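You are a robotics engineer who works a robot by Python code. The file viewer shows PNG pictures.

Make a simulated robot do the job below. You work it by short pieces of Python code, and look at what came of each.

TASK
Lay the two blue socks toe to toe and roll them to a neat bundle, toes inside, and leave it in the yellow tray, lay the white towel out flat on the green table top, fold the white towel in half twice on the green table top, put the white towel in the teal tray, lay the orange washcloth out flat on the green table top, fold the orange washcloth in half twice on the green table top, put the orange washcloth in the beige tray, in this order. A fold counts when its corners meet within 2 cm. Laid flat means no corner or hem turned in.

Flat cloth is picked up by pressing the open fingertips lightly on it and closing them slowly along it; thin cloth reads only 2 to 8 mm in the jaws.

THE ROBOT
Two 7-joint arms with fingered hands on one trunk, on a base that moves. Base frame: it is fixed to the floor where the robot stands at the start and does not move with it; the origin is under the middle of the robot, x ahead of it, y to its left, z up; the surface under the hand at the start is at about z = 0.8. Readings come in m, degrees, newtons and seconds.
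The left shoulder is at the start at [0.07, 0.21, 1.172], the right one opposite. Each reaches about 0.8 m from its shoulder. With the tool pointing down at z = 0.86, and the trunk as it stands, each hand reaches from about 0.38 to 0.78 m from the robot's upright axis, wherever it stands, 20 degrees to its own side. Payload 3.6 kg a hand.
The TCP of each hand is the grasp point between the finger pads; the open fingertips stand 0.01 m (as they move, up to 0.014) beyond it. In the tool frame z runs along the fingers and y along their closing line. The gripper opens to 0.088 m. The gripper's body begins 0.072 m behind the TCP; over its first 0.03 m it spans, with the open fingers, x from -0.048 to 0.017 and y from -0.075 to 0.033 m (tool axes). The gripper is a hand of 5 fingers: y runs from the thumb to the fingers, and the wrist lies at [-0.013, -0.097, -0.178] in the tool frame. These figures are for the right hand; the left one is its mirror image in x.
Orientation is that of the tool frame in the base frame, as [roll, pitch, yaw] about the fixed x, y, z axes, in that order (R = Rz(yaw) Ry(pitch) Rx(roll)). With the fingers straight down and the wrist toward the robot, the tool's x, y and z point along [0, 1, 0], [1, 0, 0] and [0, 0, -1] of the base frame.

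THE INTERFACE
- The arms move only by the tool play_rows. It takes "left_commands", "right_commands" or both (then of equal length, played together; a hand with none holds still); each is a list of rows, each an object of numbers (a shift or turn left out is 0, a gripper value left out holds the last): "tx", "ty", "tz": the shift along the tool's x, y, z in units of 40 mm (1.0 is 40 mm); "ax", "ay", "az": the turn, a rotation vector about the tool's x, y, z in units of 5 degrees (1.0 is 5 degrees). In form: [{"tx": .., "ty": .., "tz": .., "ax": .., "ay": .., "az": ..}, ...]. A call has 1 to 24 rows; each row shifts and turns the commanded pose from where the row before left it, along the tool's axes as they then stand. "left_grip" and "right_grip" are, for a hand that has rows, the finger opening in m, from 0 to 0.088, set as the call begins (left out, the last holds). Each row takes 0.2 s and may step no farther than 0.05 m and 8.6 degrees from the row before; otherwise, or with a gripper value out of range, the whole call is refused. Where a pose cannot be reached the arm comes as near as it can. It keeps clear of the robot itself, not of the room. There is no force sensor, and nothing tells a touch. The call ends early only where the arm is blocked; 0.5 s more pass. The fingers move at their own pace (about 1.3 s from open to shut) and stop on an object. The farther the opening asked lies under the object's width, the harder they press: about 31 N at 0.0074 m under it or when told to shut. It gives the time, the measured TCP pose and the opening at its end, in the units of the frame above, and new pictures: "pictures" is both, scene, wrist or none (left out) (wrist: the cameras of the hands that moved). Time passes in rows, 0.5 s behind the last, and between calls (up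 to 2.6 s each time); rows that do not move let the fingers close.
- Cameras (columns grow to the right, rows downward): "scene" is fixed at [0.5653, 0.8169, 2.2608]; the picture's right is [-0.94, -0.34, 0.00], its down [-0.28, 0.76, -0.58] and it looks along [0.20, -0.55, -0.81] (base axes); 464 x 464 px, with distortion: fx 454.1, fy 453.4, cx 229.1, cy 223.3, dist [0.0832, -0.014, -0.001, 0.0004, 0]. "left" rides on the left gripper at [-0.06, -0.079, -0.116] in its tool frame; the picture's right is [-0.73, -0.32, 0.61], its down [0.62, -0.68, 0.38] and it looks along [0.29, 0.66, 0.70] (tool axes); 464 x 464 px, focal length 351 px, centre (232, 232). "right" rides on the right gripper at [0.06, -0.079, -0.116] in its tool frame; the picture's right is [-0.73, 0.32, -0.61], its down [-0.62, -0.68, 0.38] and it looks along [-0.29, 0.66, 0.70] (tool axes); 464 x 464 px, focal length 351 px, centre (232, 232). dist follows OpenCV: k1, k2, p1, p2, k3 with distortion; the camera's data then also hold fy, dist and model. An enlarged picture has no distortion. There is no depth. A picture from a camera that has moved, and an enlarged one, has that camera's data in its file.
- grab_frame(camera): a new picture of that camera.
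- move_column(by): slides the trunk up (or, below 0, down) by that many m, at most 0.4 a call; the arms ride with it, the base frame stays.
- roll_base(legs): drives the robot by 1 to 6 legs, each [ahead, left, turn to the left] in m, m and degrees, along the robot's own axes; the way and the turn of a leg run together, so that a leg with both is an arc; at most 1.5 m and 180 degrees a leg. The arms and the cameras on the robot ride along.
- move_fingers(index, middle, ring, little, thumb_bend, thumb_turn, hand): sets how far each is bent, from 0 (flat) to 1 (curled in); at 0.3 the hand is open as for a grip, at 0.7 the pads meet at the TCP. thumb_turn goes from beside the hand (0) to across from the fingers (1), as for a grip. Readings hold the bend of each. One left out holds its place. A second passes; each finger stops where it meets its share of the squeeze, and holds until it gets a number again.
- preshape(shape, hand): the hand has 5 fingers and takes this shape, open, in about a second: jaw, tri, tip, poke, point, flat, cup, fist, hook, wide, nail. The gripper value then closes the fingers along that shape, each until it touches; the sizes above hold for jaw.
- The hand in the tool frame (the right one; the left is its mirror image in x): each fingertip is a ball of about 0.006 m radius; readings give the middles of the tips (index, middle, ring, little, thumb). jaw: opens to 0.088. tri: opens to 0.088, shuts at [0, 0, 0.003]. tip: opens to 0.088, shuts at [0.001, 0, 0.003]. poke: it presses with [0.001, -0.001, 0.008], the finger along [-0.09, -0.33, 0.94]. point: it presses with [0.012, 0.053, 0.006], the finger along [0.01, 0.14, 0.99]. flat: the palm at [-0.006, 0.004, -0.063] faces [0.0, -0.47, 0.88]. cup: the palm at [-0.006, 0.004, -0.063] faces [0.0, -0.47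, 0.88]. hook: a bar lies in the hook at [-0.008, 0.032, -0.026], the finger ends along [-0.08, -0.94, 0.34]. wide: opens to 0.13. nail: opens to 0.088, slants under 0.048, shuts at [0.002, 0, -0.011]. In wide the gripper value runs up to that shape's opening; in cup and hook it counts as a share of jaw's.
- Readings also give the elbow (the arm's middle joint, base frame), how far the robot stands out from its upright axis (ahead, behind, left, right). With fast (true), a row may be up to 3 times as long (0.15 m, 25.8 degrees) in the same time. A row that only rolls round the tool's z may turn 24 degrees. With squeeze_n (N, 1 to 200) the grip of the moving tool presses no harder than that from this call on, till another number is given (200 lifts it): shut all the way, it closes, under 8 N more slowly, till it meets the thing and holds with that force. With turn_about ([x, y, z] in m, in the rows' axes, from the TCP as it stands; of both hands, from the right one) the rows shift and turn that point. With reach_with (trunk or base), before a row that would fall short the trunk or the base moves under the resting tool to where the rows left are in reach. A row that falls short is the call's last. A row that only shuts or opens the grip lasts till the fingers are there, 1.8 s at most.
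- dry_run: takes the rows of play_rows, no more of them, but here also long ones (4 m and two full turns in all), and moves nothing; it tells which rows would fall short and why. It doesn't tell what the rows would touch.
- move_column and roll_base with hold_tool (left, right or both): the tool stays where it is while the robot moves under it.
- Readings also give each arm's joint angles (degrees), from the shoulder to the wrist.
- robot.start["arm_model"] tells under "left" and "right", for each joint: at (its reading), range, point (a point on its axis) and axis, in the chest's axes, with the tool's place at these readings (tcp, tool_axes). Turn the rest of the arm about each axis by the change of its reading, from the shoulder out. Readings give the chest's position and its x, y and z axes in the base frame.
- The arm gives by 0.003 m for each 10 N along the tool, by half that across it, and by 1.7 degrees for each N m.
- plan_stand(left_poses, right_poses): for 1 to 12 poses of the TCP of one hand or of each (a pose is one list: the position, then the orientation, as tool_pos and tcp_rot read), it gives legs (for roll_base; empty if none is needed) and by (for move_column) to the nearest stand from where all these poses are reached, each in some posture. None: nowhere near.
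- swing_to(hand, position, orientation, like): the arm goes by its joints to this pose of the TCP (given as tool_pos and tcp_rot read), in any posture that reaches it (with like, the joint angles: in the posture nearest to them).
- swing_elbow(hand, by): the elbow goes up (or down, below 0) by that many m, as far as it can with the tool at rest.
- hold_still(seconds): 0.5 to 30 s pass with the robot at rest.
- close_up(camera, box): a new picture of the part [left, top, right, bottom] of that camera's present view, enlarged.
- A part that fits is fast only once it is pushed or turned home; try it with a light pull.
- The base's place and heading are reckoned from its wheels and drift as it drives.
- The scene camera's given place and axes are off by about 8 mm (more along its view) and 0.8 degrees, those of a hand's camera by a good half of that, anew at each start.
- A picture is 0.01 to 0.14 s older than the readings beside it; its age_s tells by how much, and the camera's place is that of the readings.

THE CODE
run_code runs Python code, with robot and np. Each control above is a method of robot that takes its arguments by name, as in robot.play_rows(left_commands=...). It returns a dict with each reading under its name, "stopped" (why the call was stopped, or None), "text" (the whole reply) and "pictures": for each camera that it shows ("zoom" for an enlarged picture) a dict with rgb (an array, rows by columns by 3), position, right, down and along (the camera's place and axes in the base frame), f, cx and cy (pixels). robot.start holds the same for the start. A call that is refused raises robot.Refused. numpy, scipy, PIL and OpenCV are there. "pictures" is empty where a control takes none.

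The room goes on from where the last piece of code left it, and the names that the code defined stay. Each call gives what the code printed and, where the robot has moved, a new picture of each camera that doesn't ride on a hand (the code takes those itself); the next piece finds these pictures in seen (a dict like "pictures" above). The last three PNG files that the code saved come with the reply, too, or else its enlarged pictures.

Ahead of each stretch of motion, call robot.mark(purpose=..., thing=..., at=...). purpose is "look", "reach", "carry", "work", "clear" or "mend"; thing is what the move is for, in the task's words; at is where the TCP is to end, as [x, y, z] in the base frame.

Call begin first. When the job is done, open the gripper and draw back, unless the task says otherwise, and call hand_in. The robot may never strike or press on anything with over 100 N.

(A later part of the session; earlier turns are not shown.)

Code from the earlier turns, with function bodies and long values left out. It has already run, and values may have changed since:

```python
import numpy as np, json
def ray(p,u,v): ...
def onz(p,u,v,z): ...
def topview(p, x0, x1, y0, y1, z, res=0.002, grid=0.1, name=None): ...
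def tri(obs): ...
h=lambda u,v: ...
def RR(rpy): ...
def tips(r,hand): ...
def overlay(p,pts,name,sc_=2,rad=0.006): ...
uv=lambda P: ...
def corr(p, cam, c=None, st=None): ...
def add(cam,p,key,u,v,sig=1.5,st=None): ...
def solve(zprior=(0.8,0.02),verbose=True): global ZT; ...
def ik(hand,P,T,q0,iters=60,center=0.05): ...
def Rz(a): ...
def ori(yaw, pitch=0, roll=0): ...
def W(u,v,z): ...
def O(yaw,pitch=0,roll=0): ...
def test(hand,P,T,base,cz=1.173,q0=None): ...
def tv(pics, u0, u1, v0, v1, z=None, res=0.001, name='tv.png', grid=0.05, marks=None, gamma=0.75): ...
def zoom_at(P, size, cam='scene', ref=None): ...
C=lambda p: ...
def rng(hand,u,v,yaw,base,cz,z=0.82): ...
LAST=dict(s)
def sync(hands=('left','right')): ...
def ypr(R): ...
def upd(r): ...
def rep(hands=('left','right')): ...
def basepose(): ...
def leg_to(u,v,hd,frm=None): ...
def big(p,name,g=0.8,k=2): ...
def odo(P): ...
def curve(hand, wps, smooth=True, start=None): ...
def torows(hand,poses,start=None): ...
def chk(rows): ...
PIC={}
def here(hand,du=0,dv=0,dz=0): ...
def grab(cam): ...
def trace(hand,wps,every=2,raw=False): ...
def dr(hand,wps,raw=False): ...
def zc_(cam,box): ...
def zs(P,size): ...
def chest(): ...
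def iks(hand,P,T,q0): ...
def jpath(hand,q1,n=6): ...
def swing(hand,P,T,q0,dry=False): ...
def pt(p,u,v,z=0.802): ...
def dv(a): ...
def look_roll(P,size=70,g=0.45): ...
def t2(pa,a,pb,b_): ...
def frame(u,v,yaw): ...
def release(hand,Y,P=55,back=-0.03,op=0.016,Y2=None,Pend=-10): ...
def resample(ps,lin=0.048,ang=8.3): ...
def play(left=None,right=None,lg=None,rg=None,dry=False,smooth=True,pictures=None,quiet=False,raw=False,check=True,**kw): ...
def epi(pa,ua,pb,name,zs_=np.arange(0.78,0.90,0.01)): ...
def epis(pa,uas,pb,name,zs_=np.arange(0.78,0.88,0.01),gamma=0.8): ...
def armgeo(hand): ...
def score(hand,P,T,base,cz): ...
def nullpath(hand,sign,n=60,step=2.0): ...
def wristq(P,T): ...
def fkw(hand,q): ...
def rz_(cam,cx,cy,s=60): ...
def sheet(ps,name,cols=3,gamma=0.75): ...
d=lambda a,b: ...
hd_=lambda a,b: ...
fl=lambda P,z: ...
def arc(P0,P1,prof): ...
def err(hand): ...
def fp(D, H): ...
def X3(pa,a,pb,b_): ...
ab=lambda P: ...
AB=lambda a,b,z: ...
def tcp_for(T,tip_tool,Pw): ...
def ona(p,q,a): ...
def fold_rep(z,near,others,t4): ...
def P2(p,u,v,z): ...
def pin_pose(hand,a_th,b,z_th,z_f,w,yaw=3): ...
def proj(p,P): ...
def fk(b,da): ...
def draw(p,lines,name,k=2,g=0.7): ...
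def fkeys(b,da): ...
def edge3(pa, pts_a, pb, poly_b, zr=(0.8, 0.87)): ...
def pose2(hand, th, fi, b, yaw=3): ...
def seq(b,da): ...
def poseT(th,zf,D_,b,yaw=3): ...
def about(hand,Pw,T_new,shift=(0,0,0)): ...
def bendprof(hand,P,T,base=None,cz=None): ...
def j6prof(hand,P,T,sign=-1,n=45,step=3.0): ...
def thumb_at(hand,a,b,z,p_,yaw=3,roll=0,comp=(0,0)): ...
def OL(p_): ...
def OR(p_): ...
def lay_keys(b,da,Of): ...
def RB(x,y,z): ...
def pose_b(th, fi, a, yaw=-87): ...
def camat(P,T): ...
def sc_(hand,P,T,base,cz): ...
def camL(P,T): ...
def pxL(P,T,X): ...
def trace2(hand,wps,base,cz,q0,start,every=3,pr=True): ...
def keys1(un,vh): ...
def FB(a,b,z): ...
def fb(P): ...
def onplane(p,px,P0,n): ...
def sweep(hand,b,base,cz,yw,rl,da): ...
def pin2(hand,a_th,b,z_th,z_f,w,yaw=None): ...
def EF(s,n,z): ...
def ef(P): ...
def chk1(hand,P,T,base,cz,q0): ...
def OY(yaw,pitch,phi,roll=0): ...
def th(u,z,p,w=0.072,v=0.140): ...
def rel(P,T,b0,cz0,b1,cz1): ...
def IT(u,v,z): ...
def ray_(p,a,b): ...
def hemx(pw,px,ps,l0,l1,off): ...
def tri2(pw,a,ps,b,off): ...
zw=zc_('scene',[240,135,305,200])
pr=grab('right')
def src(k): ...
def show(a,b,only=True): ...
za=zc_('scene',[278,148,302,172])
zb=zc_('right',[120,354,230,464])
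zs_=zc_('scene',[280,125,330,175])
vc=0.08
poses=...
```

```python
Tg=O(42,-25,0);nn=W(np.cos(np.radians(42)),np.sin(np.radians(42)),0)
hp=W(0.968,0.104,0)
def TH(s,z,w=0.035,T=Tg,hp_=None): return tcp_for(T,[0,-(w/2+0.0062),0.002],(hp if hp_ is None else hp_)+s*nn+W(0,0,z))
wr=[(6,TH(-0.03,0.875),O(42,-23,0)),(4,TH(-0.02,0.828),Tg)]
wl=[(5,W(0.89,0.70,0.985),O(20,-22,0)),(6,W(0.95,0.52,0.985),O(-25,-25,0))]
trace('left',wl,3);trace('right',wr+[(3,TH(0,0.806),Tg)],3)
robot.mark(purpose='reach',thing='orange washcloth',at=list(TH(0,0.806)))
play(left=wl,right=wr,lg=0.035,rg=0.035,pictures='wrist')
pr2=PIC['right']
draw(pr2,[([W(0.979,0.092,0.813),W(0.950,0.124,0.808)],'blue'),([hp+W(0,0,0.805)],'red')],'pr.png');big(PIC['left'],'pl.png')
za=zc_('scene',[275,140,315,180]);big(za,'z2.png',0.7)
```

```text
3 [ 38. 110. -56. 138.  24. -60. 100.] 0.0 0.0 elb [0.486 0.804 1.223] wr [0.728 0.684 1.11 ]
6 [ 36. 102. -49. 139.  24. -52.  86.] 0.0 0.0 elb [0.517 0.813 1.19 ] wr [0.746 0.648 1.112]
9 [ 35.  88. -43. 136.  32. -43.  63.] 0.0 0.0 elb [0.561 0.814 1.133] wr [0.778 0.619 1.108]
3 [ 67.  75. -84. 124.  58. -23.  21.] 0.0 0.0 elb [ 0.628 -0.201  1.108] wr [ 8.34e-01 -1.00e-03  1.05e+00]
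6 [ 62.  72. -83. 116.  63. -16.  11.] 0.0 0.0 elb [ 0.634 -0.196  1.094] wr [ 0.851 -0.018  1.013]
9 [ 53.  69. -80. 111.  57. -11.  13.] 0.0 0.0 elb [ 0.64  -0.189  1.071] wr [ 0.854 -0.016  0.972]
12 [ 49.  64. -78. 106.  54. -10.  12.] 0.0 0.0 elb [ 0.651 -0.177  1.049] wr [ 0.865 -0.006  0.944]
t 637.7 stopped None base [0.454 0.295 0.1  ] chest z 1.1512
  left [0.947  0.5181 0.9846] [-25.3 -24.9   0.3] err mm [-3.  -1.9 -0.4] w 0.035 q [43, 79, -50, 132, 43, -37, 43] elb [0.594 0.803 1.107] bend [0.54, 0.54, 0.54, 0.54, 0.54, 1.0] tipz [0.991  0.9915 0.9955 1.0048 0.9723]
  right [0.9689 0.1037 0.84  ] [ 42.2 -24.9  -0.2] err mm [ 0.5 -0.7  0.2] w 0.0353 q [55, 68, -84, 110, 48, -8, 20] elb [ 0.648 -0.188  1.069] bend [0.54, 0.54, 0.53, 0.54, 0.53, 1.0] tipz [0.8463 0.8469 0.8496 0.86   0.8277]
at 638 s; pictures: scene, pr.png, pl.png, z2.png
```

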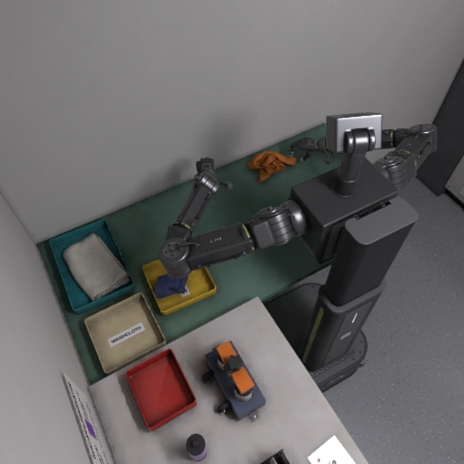

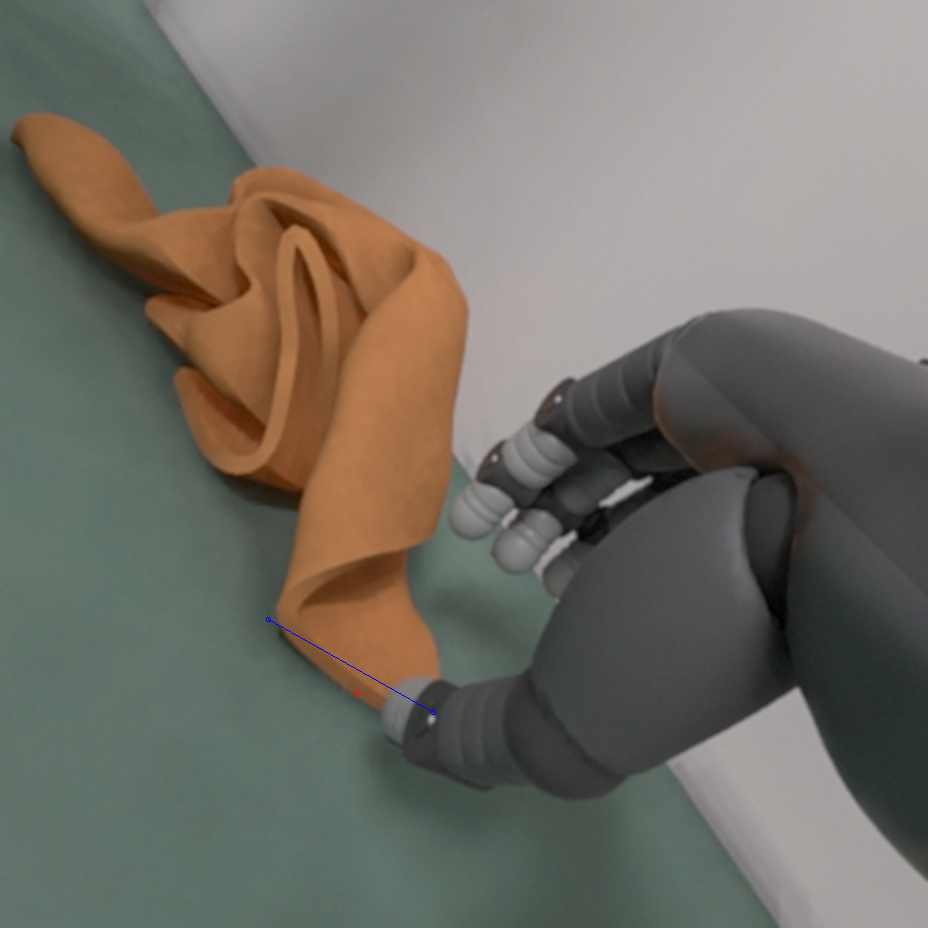

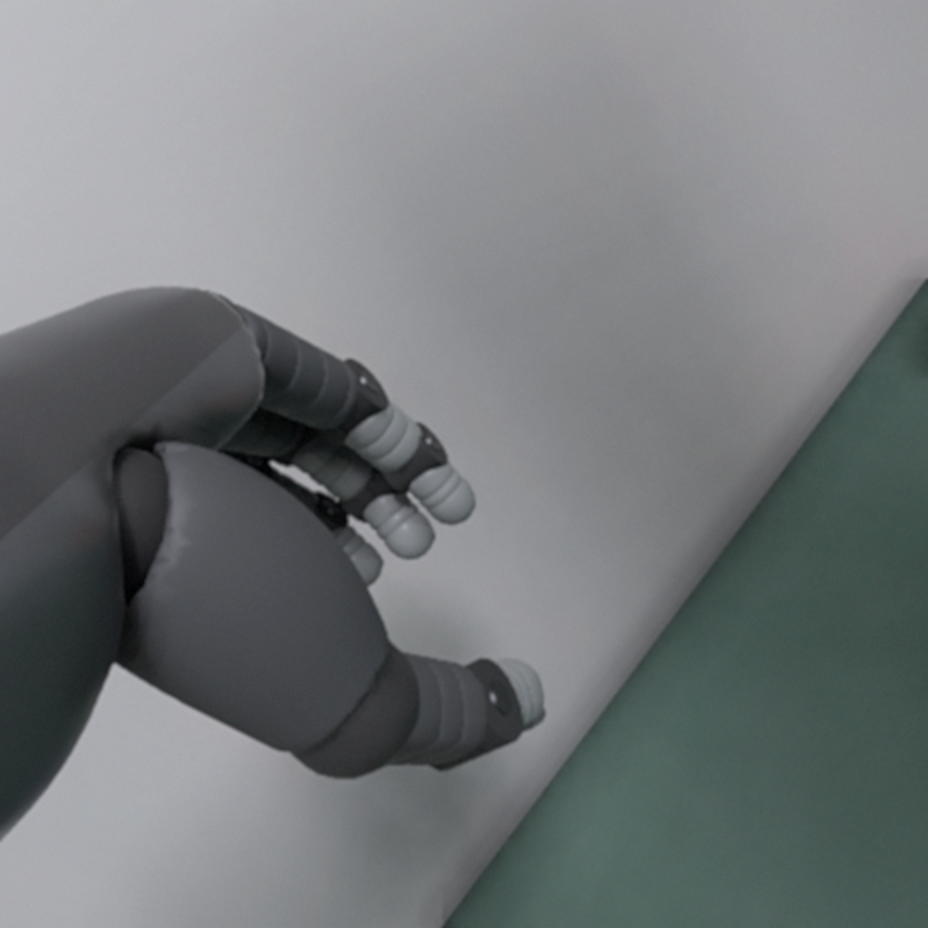

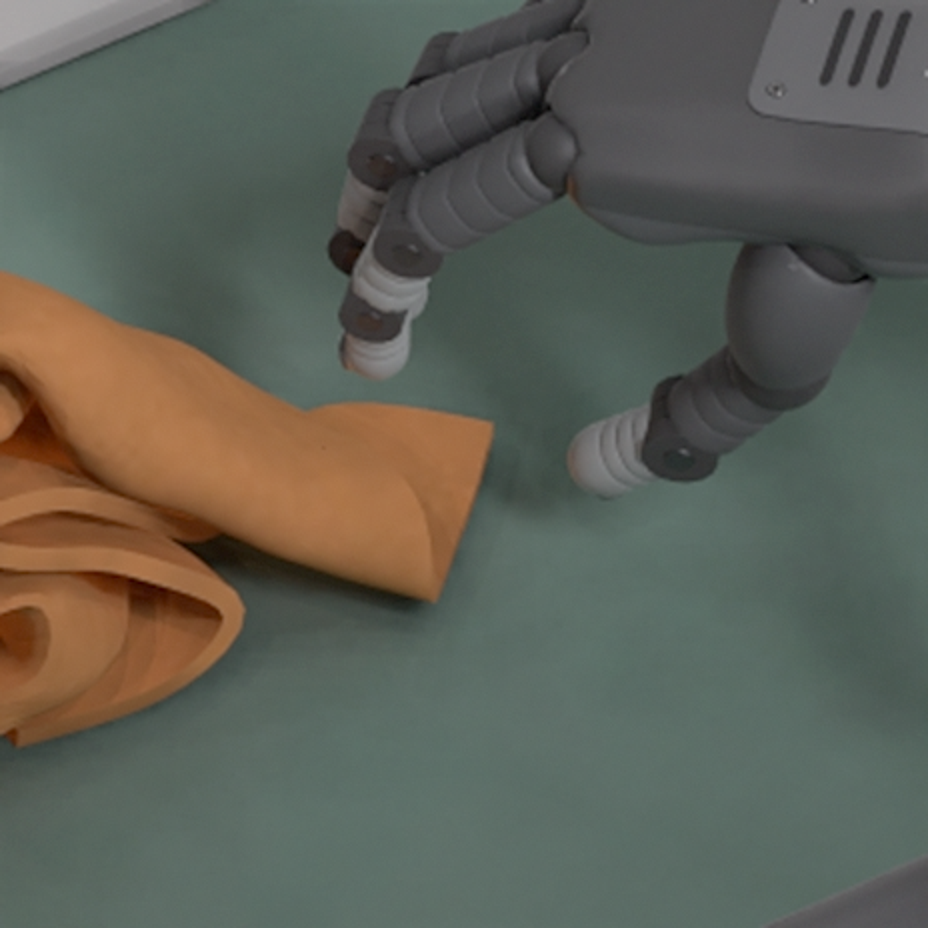

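```python
Z0=W(0,0,0)
print('k',tri2(pr2,(277,612),zb,(225,650),Z0))
print('hem under',uv(hemx(pr2,(382,708),zb,(650,908),(430,825),Z0)))
print('hem under',uv(hemx(pr2,(330,675),zb,(430,825),(260,710),Z0)))
print('far hem',uv(hemx(pr2,(438,665),zb,(668,885),(692,600),Z0)))
print('over hem',uv(hemx(pr2,(360,560),zb,(380,550),(520,470),Z0)), uv(hemx(pr2,(432,538),zb,(520,470),(590,400),Z0)))
P=TH(0,0.806);print([uv(P+Tg@np.array(t)) for t in LAST['right_fingertips']])
draw(zb,[([P+Tg@np.array(t)+W(0,0,-0.015*(i<4))],'blue') for i,t in enumerate(LAST['right_fingertips'])],'zz.png')
```

```text
k (array([0.954, 0.125, 0.808]), np.float64(0.0006))
hem under [0.977 0.1   0.802]
hem under [0.967 0.111 0.802]
far hem [1.002 0.105 0.806]
over hem [0.963 0.125 0.827] [0.995 0.13  0.828]
[array([0.996, 0.136, 0.824]), array([1.006, 0.126, 0.825]), array([1.016, 0.116, 0.827]), array([1.021, 0.104, 0.838]), array([0.967, 0.102, 0.806])]
at 638 s; pictures: zz.png
```

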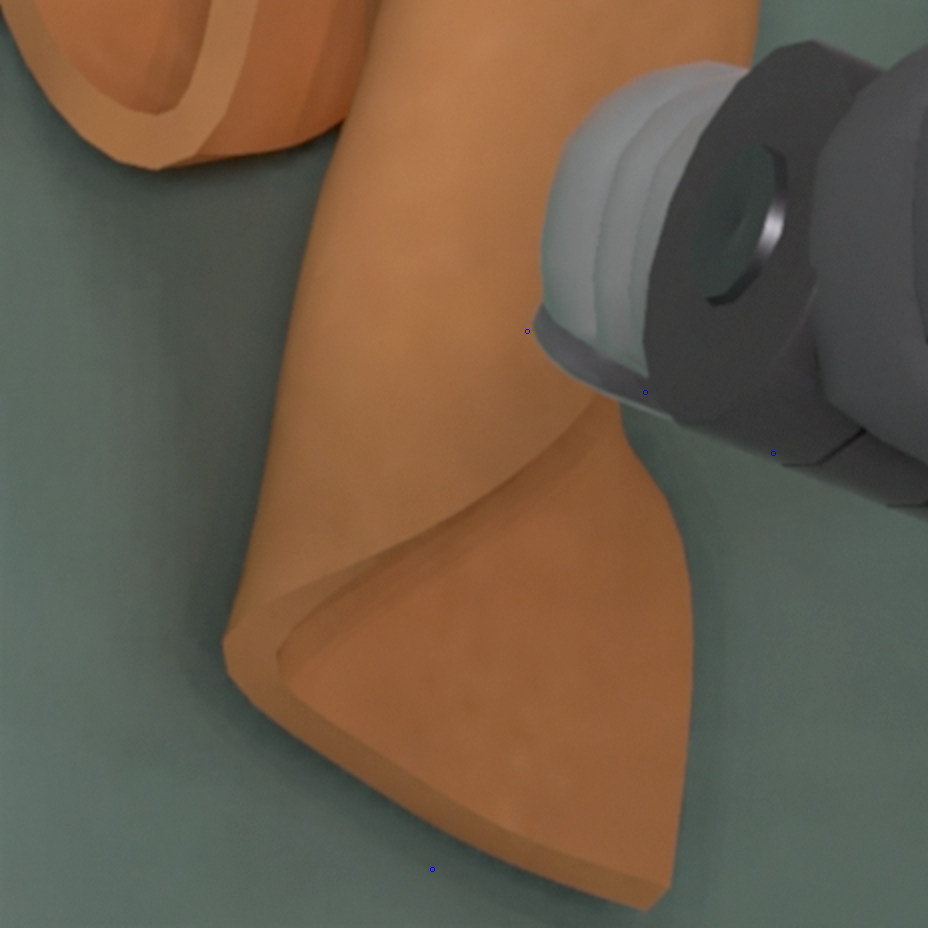

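```python
zc1=zc_('right',[0,40,110,150]);big(zc1,'zz.png',0.7)
zc2=zc_('scene',[250,162,277,189]);big(zc2,'z2.png',0.7)
zc3=zc_('right',[70,230,250,410]);big(zc3,'pr.png',0.7)
```

```text
at 638 s; pictures: zz.png, z2.png, pr.png
```

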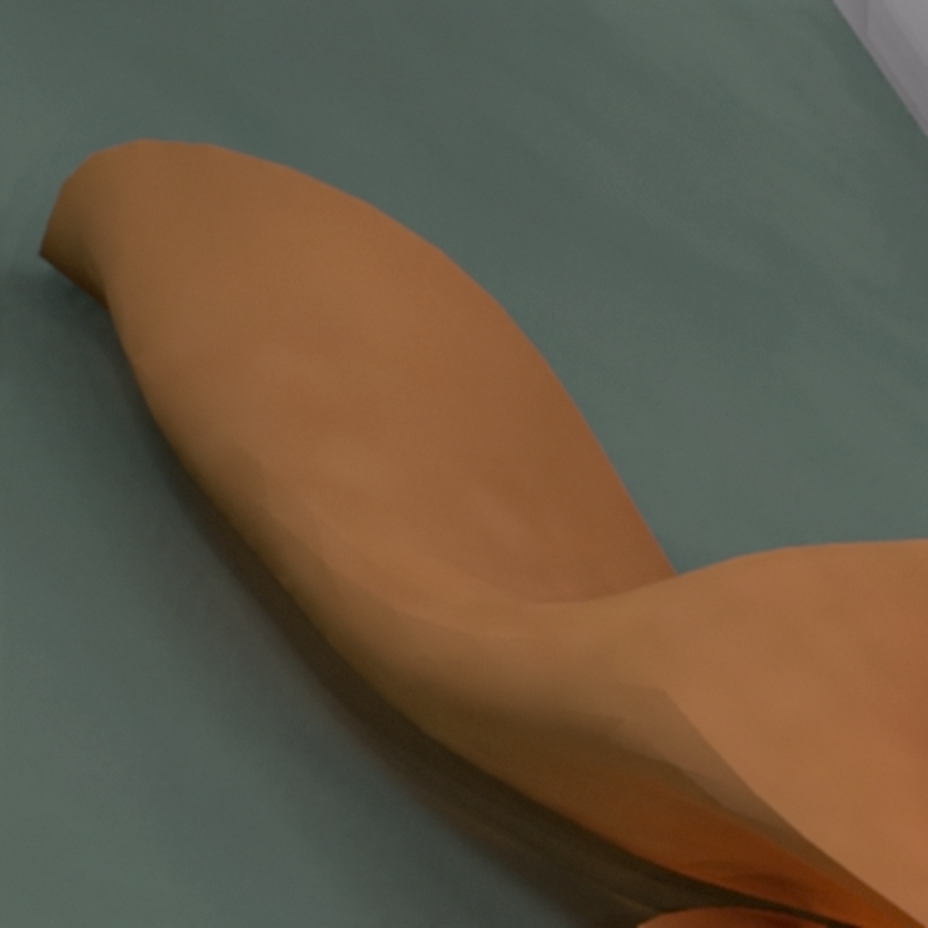

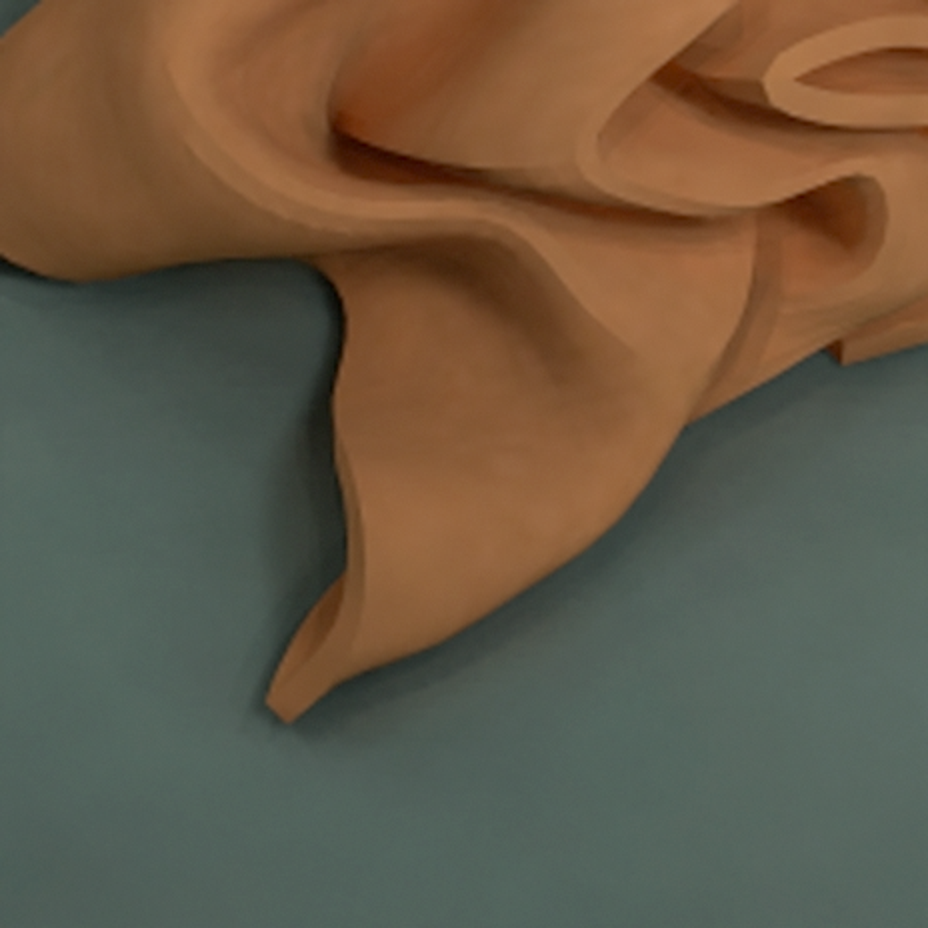

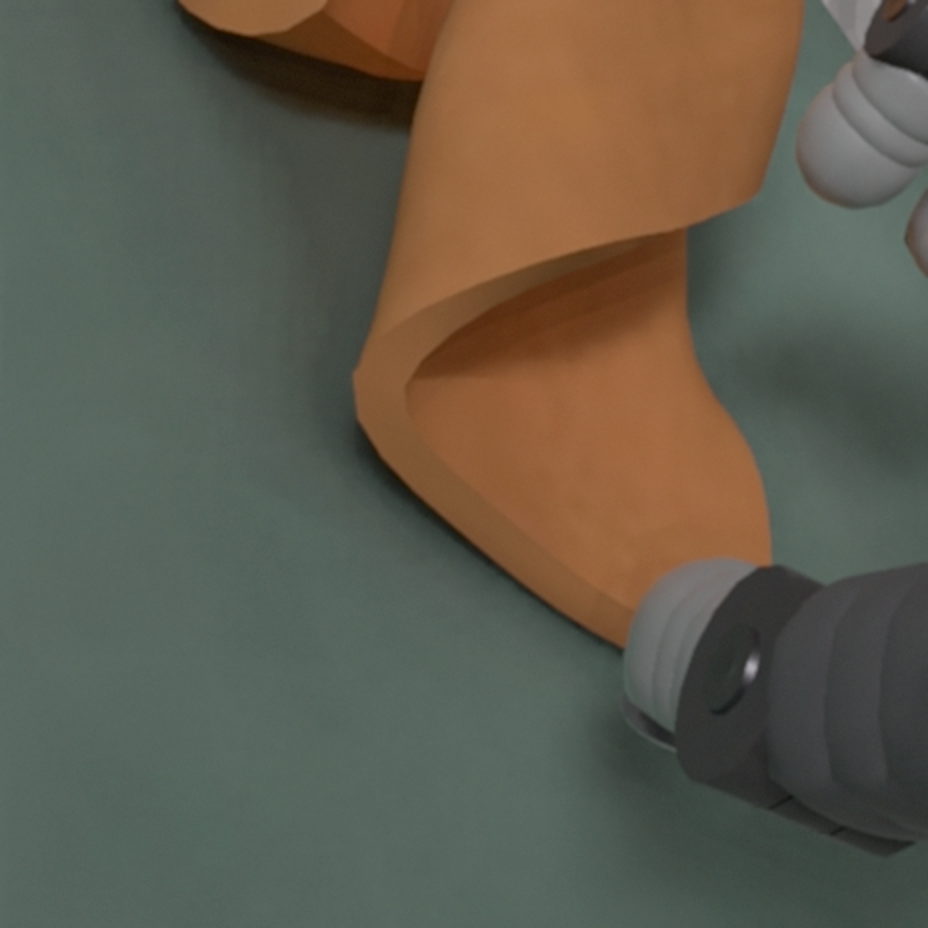

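```python
def sh(p,off):
    q=dict(p);q['position']=np.array(p['position'])+off;return q
OFF2=W(0.002,0.007,0)
zc2s=sh(zc2,OFF2)
print('tip',tri2(zc1,(41,254),zc2s,(288,722),Z0),tri2(zc1,(41,254),pr,(108,455),Z0))
for X,e in edge3(zc1,[(60,190),(95,155),(145,140),(210,145),(290,165),(400,220),(520,325)],zc2s,[(275,705),(315,660),(345,615),(352,560),(343,480),(333,400),(343,300)],zr=(0.79,0.85)):print(uv(X),round(e,1))
print('lower hem',[uv(P2(zc2s,a,b,0.801)) for a,b in [(268,703),(300,630),(345,575)]])
print('bulge',[uv(P2(zc2s,a,b,0.81)) for a,b in [(340,680),(440,640),(600,535)]])
for y in (0,15,30,45):
    for rl in (0,-10):
        print(y,rl,chk1('left',W(0.958,0.295,0.81),O(y,0,rl),basepose(),1.15,LAST['left_joint angles']))
```

```text
tip (array([0.946, 0.304, 0.802]), np.float64(0.0002)) (array([0.948, 0.306, 0.801]), np.float64(0.0007))
[0.946 0.306 0.806] 1.9
[0.946 0.304 0.811] 0.5
[0.946 0.299 0.815] 0.0
[0.948 0.295 0.819] 0.7
[0.952 0.292 0.821] 0.3
[0.958 0.289 0.822] 0.9
[0.967 0.285 0.821] 1.1
lower hem [array([0.951, 0.305, 0.801]), array([0.96 , 0.294, 0.801]), array([0.965, 0.284, 0.801])]
bulge [array([0.943, 0.299, 0.81 ]), array([0.943, 0.283, 0.81 ]), array([0.948, 0.255, 0.81 ])]
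0 0 ([84, 17, -113, 101, 39, -70, 102], 0.0, 'elb', [0.819, 0.572, 1.106], 'bend', 51, 0.426)
0 -10 ([63, 26, -90, 104, 28, -71, 90], 0.0, 'elb', [0.779, 0.617, 1.022], 'bend', 43, 0.415)
15 0 ([91, 8, -122, 97, 50, -73, 120], 0.0, 'elb', [0.829, 0.528, 1.143], 'bend', 59, 0.439)
15 -10 ([83, 18, -113, 102, 37, -72, 121], 0.0, 'elb', [0.818, 0.577, 1.102], 'bend', 53, 0.42)
30 0 ([95, 1, -127, 92, 62, -75, 133], 0.0, 'elb', [0.829, 0.489, 1.162], 'bend', 67, 0.457)
30 -10 ([91, 9, -122, 99, 48, -76, 140], 0.0, 'elb', [0.828, 0.531, 1.138], 'bend', 61, 0.433)
45 0 ([97, -5, -131, 85, 74, -77, 142], 0.0, 'elb', [0.825, 0.457, 1.17], 'bend', 73, 0.479)
45 -10 ([95, 1, -127, 93, 61, -77, 153], 0.0, 'elb', [0.829, 0.489, 1.159], 'bend', 69, 0.452)
at 638 s; pictures: none, as the robot has not moved
```

```python
Tl=O(-8,4,0);Pl=W(0.948,0.291,0.8155)
wl=[(6,W(0.95,0.34,0.905),O(-14,-6,0)),(4,Pl+W(0.001,0.004,0.032),Tl)]
wr=[(4,W(0.955,0.085,0.875),O(48,-25,0)),(6,W(0.93,0.06,0.93),O(62,-22,0))]
trace('left',wl+[(3,Pl,Tl)],3);trace('right',wr,5)
print(dr('left',wl+[(3,Pl,Tl)]))
```

```text
3 [ 56.  53. -64. 131.  31. -68.  57.] 0.0 0.0 elb [0.704 0.735 1.044] wr [0.822 0.471 1.091]
6 [ 83.  36. -97. 120.  36. -72.  81.] 0.0 0.0 elb [0.789 0.665 1.113] wr [0.841 0.38  1.072]
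9 [  90.   23. -111.  109.   45.  -67.   92.] 0.0 0.0 elb [0.82  0.6   1.141] wr [0.86  0.328 1.041]
12 [  86.   19. -112.  104.   45.  -66.   93.] 0.0 0.0 elb [0.824 0.583 1.121] wr [0.867 0.316 1.009]
5 [ 106.   69. -139.  111.   24.    9.   55.] 0.0 0.0 elb [ 0.658 -0.192  1.168] wr [ 0.857 -0.052  1.006]
10 [  87.   79. -103.  110.  -41.   31.  113.] 0.0 0.0 elb [ 0.615 -0.209  1.14 ] wr [ 0.868 -0.084  1.059]
every row is in reach
at 638 s; pictures: scene
```

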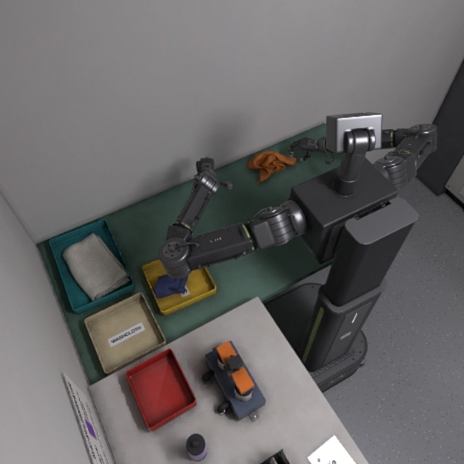

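```python
wr=[(10,W(0.945,0.07,0.895),O(38,-25,4))]
robot.mark(purpose='reach',thing='orange washcloth',at=list(Pl))
play(left=wl,right=wr,pictures='wrist')
pl2=PIC['left'];C1=[W(0.947,0.305,0.801),W(0.946,0.299,0.815),W(0.952,0.292,0.821),W(0.967,0.285,0.821)]
draw(pl2,[(C1,'blue')],'pl.png');big(PIC['right'],'pr.png',0.7)
```

```text
t 641.1 stopped None base [0.454 0.295 0.1  ] chest z 1.1511
  left [0.9458 0.2959 0.8481] [-8.3  3.8  0.1] err mm [-3.2  0.9  0.6] w 0.035 q [73, 25, -92, 108, 39, -79, 80] elb [0.803 0.607 1.06 ] bend [0.54, 0.54, 0.54, 0.54, 0.54, 1.0] tipz [0.8426 0.8432 0.8467 0.8563 0.8471]
  right [0.9468 0.0701 0.8951] [ 38.1 -25.2   4.1] err mm [1.8 0.1 0.1] w 0.0353 q [65, 79, -89, 118, 62, -10, 17] elb [ 0.607 -0.208  1.114] bend [0.54, 0.54, 0.53, 0.54, 0.53, 1.0] tipz [0.9019 0.9014 0.903  0.9125 0.8827]
at 641 s; pictures: scene, pl.png, pr.png
```

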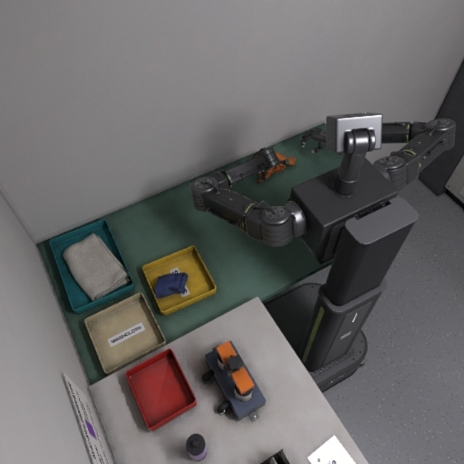

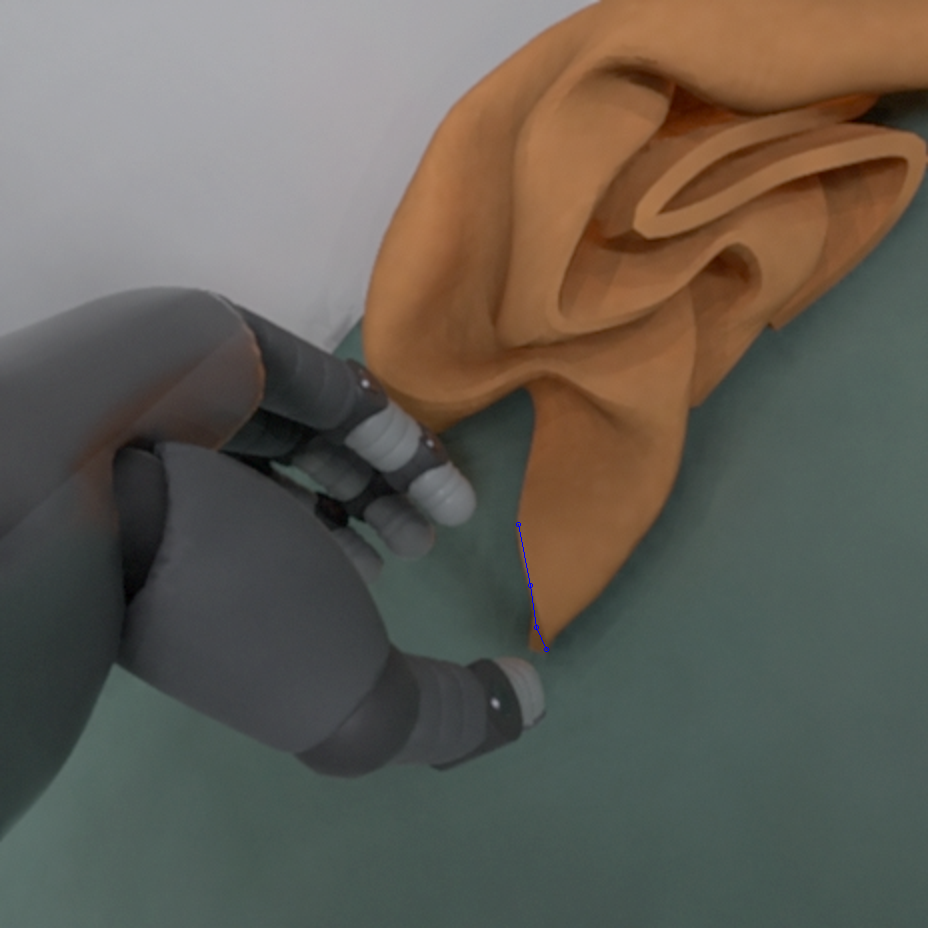

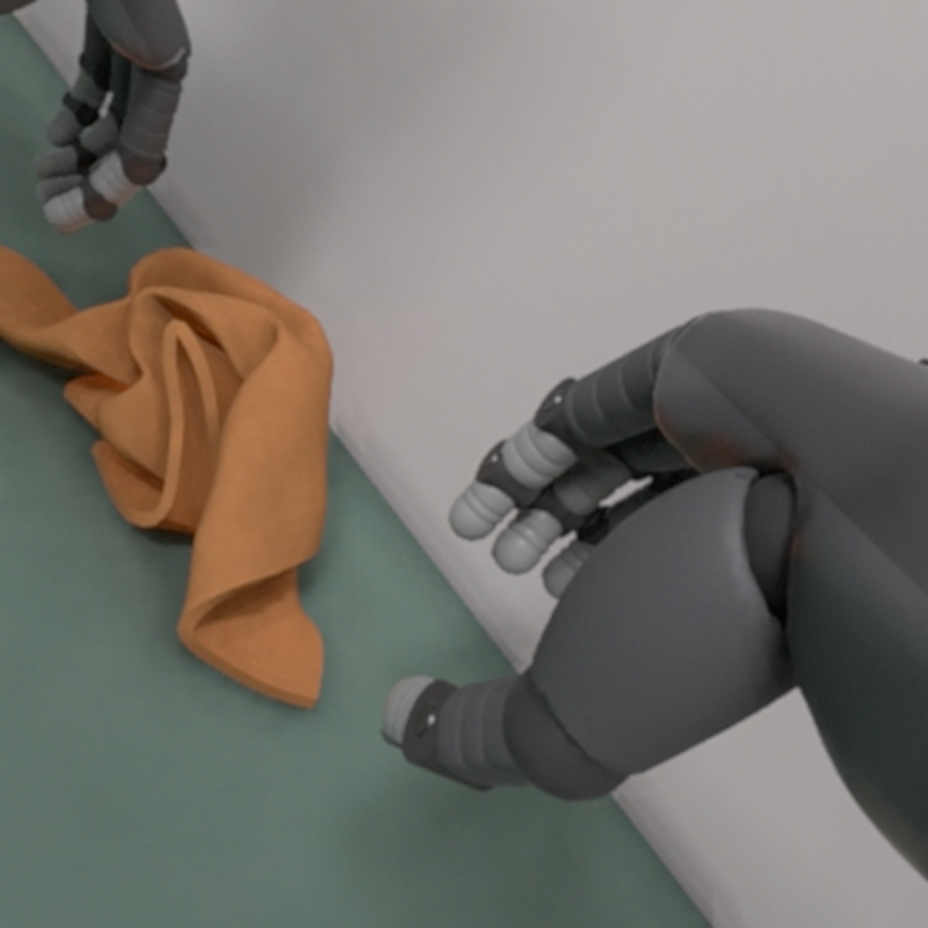

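```python
Tl=O(-7,3,0)
play(left=[(3,W(0.949,0.301,0.8155),Tl),(2,W(0.9495,0.297,0.815),Tl)],pictures='wrist')
za=zc_('left',[170,200,350,380]);big(za,'z2.png',0.7)
play(left=[(2,W(0.9495,0.2925,0.815),Tl),(4,W(0.9495,0.292,0.815),Tl)],lg=0.0,squeeze_n=7,pictures='wrist')
zb=zc_('left',[170,200,350,380]);big(zb,'zz.png',0.7);big(PIC['left'],'pl.png',0.7)
```

```text
t 642.5 stopped None base [0.454 0.295 0.1  ] chest z 1.1526
  left [0.9471 0.2984 0.8135] [-7.3  3.3  0.1] err mm [-2.4  1.4 -1.5] w 0.035 q [76, 23, -102, 105, 38, -72, 88] elb [0.81  0.601 1.073] bend [0.54, 0.54, 0.54, 0.54, 0.54, 1.0] tipz [0.8082 0.8088 0.8123 0.8219 0.8123]
t 644.3 stopped None base [0.454 0.295 0.1  ] chest z 1.1523
  left [0.9486 0.2925 0.8128] [-7.3  3.3  0.1] err mm [-0.9  0.5 -2.2] w 0.0 q [77, 22, -103, 104, 38, -72, 88] elb [0.811 0.593 1.075] bend [0.67, 0.71, 0.72, 0.72, 0.7, 1.0] tipz [0.8084 0.8077 0.8115 0.8233 0.8085]
at 644 s; pictures: scene, z2.png, zz.png, pl.png
```

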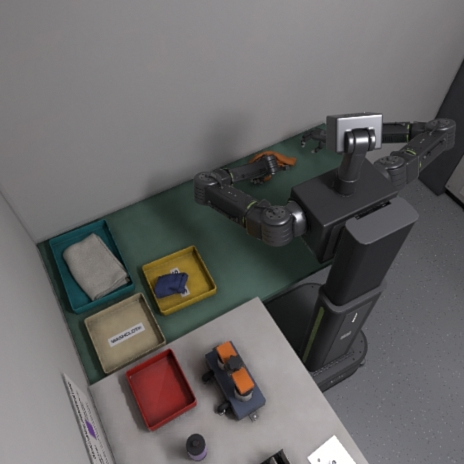

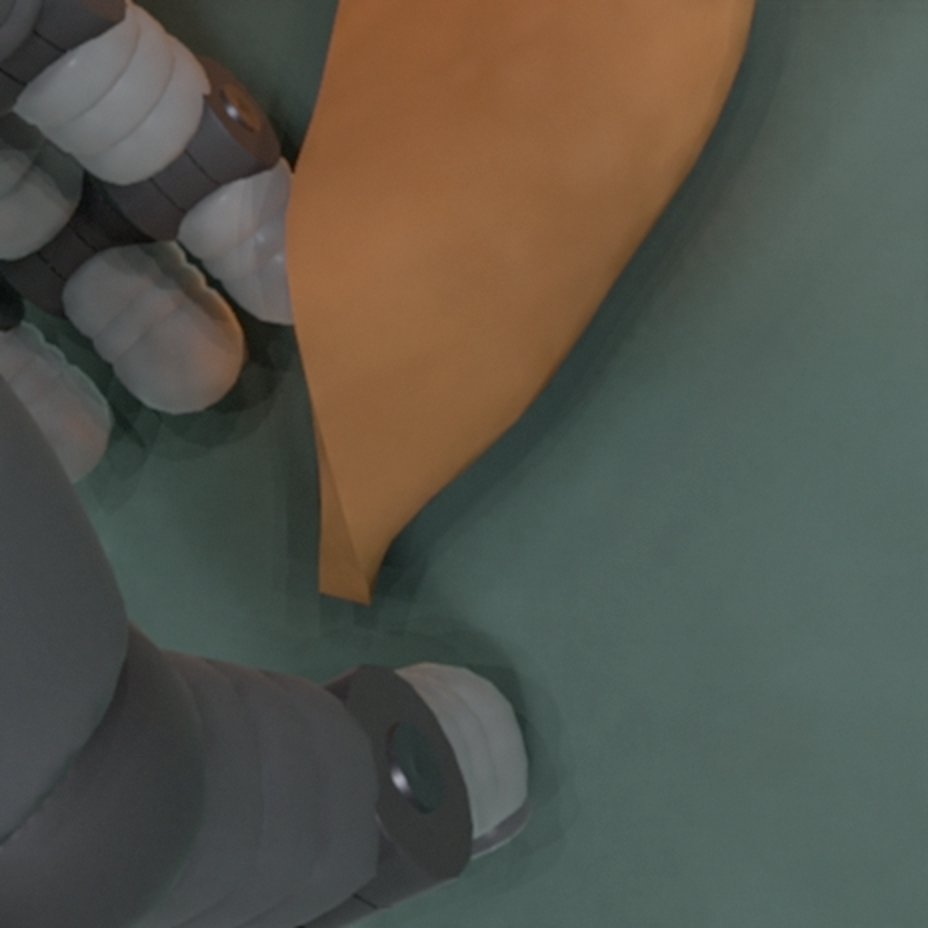

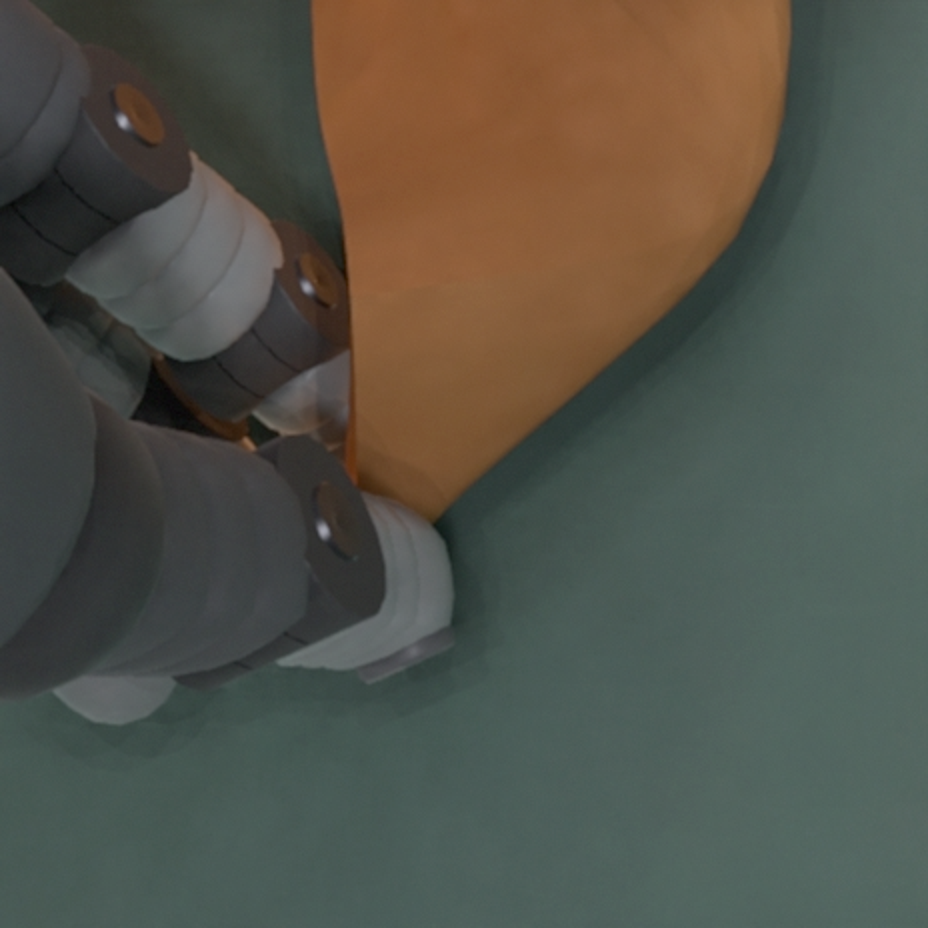

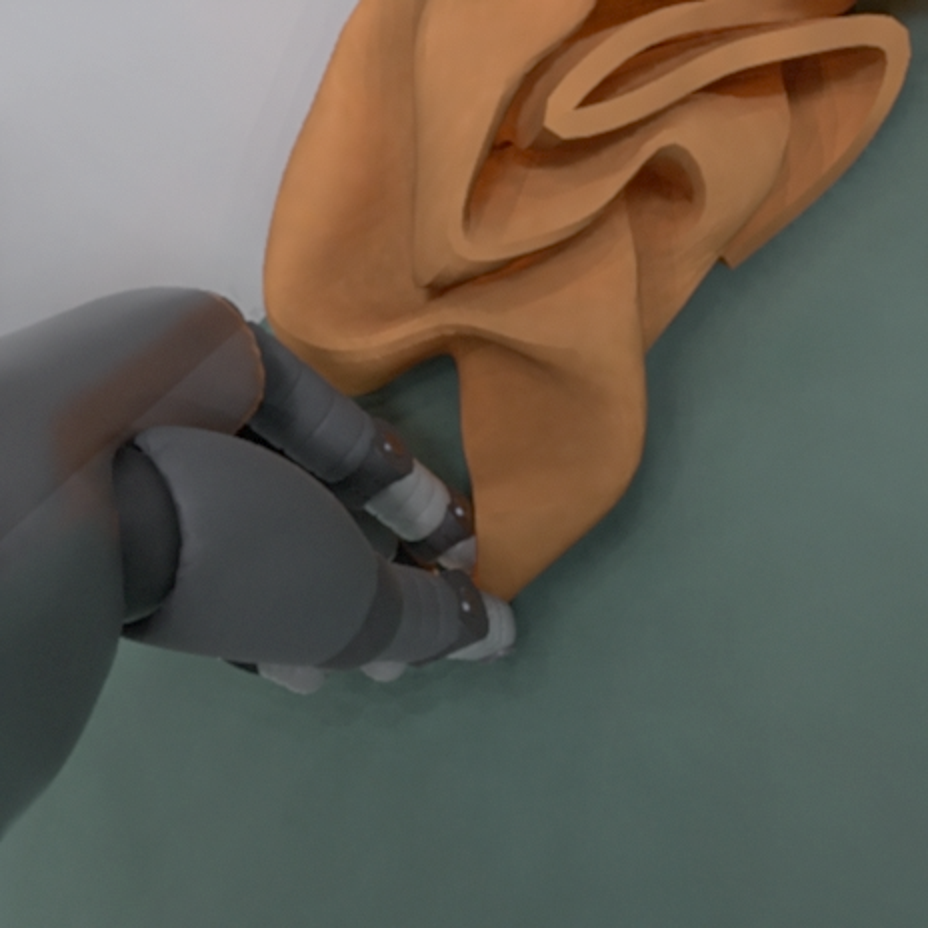

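```python
robot.mark(purpose='work',thing='orange washcloth',at=list(W(0.95,0.33,1.16)))
play(left=[(2,W(0.9495,0.292,0.817),Tl),(3,W(0.952,0.296,0.85),O(-9,0,0)),(4,W(0.958,0.305,0.93),O(-16,-8,0))],lg=0.0,squeeze_n=14,pictures='wrist')
zb=zc_('left',[170,200,350,380]);big(zb,'zz.png',0.7);big(grab('right'),'pr.png',0.7)
zw=zc_('scene',[235,120,315,200]);big(zw,'zw.png',0.7)
```

```text
t 646.7 stopped None base [0.454 0.295 0.1  ] chest z 1.1526
  left [0.9541 0.3044 0.9266] [-16.   -7.9   0.2] err mm [-3.9 -0.6 -3.4] w 0.0 q [91, 30, -102, 119, 39, -70, 85] elb [0.807 0.636 1.148] bend [0.67, 0.73, 0.72, 0.72, 0.7, 1.0] tipz [0.9234 0.9235 0.9267 0.9377 0.9258]
at 647 s; pictures: scene, zz.png, pr.png, zw.png
```

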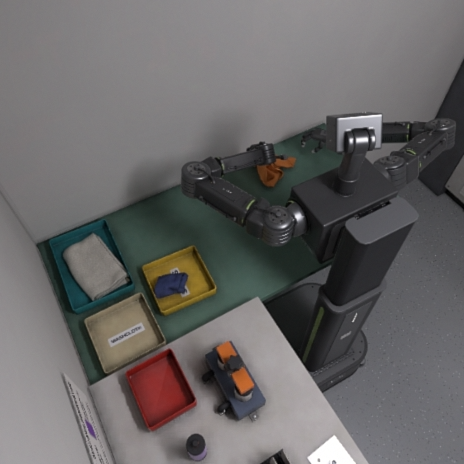

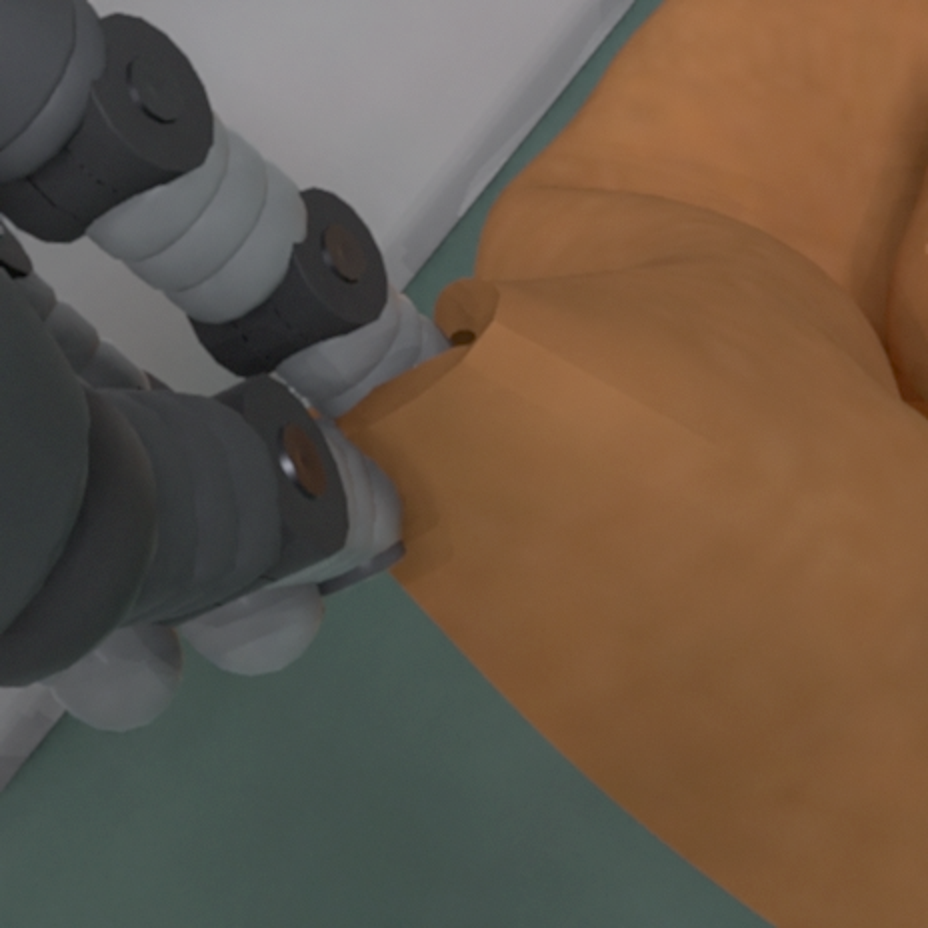

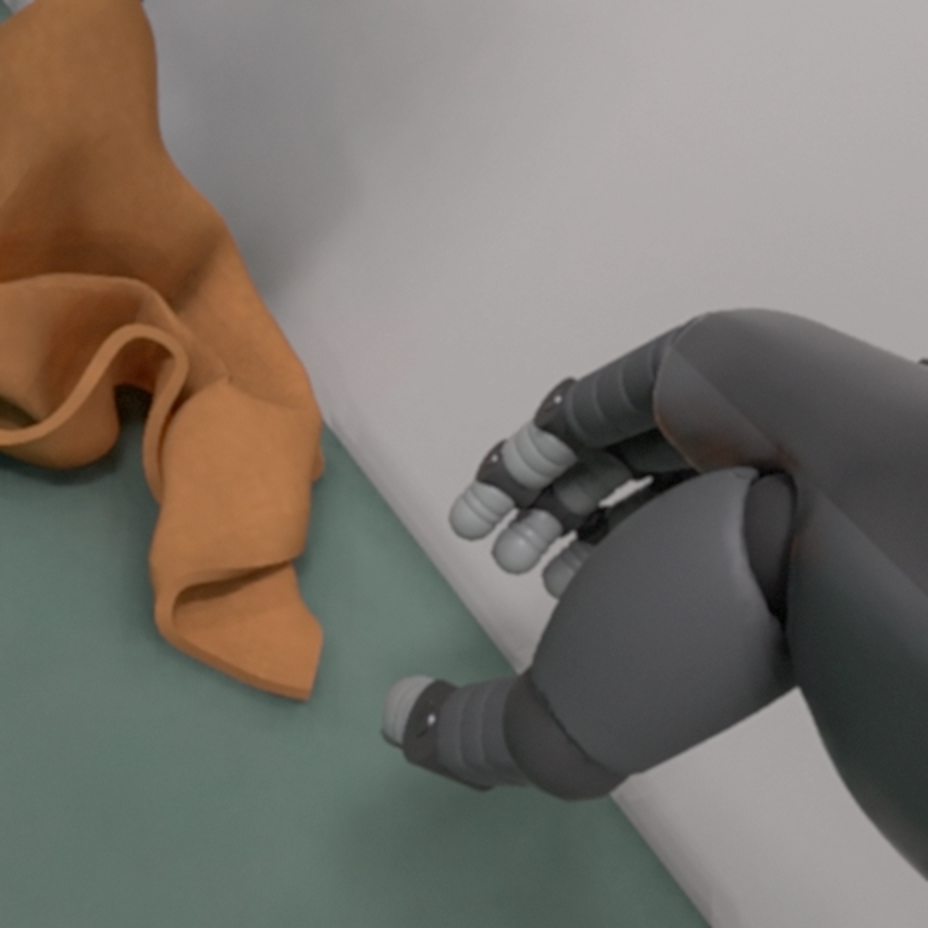

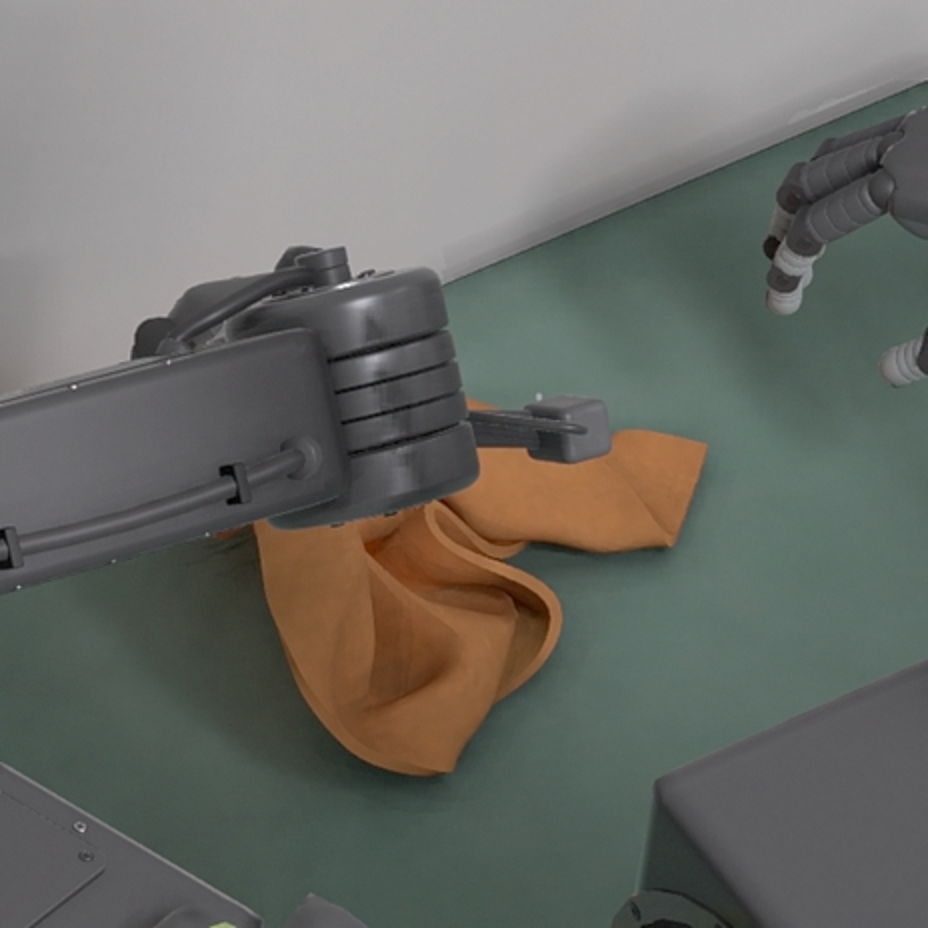

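```python
wl=[(5,W(0.97,0.33,1.05),O(-20,-18,0)),(5,W(0.98,0.36,1.16),O(-22,-28,0))]
trace('left',wl,5)
play(left=wl)
r=upd(robot.move_column(by=0.07));sync();rep()
zw=zc_('scene',[205,80,325,200]);big(zw,'zw.png',0.7);big(grab('right'),'pr.png',0.7);big(grab('left'),'pl.png',0.7)
```

```text
5 [ 109.   39. -103.  124.   46.  -63.   82.] 0.0 0.0 elb [0.773 0.675 1.23 ] wr [0.836 0.392 1.189]
10 [117.  47. -96. 124.  53. -59.  72.] 0.0 0.0 elb [0.734 0.711 1.253] wr [0.828 0.435 1.272]
t 649.4 stopped None base [0.454 0.295 0.1  ] chest z 1.1513
  left [0.9778 0.3612 1.1587] [-22.1 -27.8   0. ] err mm [-2.2  1.2 -1.3] w 0.0 q [110, 48, -88, 125, 53, -63, 68] elb [0.74  0.713 1.23 ] bend [0.67, 0.73, 0.72, 0.72, 0.7, 1.0] tipz [1.1579 1.1544 1.1579 1.1684 1.1582]
t 651.0 stopped None base [0.454 0.295 0.1  ] chest z 1.218
  left [0.9784 0.3605 1.2287] [-22.1 -27.9   0. ] err mm [0. 0. 0.] w 0.0 q [112, 48, -89, 125, 54, -62, 69] elb [0.734 0.712 1.302] bend [0.67, 0.73, 0.72, 0.72, 0.7, 1.0] tipz [1.2279 1.2244 1.2279 1.2384 1.2282]
  right [0.9477 0.0698 0.965 ] [ 38.1 -25.2   4.1] err mm [0. 0. 0.] w 0.0353 q [68, 79, -92, 119, 62, -9, 18] elb [ 0.608 -0.211  1.186] bend [0.54, 0.54, 0.53, 0.54, 0.53, 1.0] tipz [0.9718 0.9713 0.9729 0.9824 0.9526]
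at 652 s; pictures: scene, zw.png, pr.png, pl.png
```

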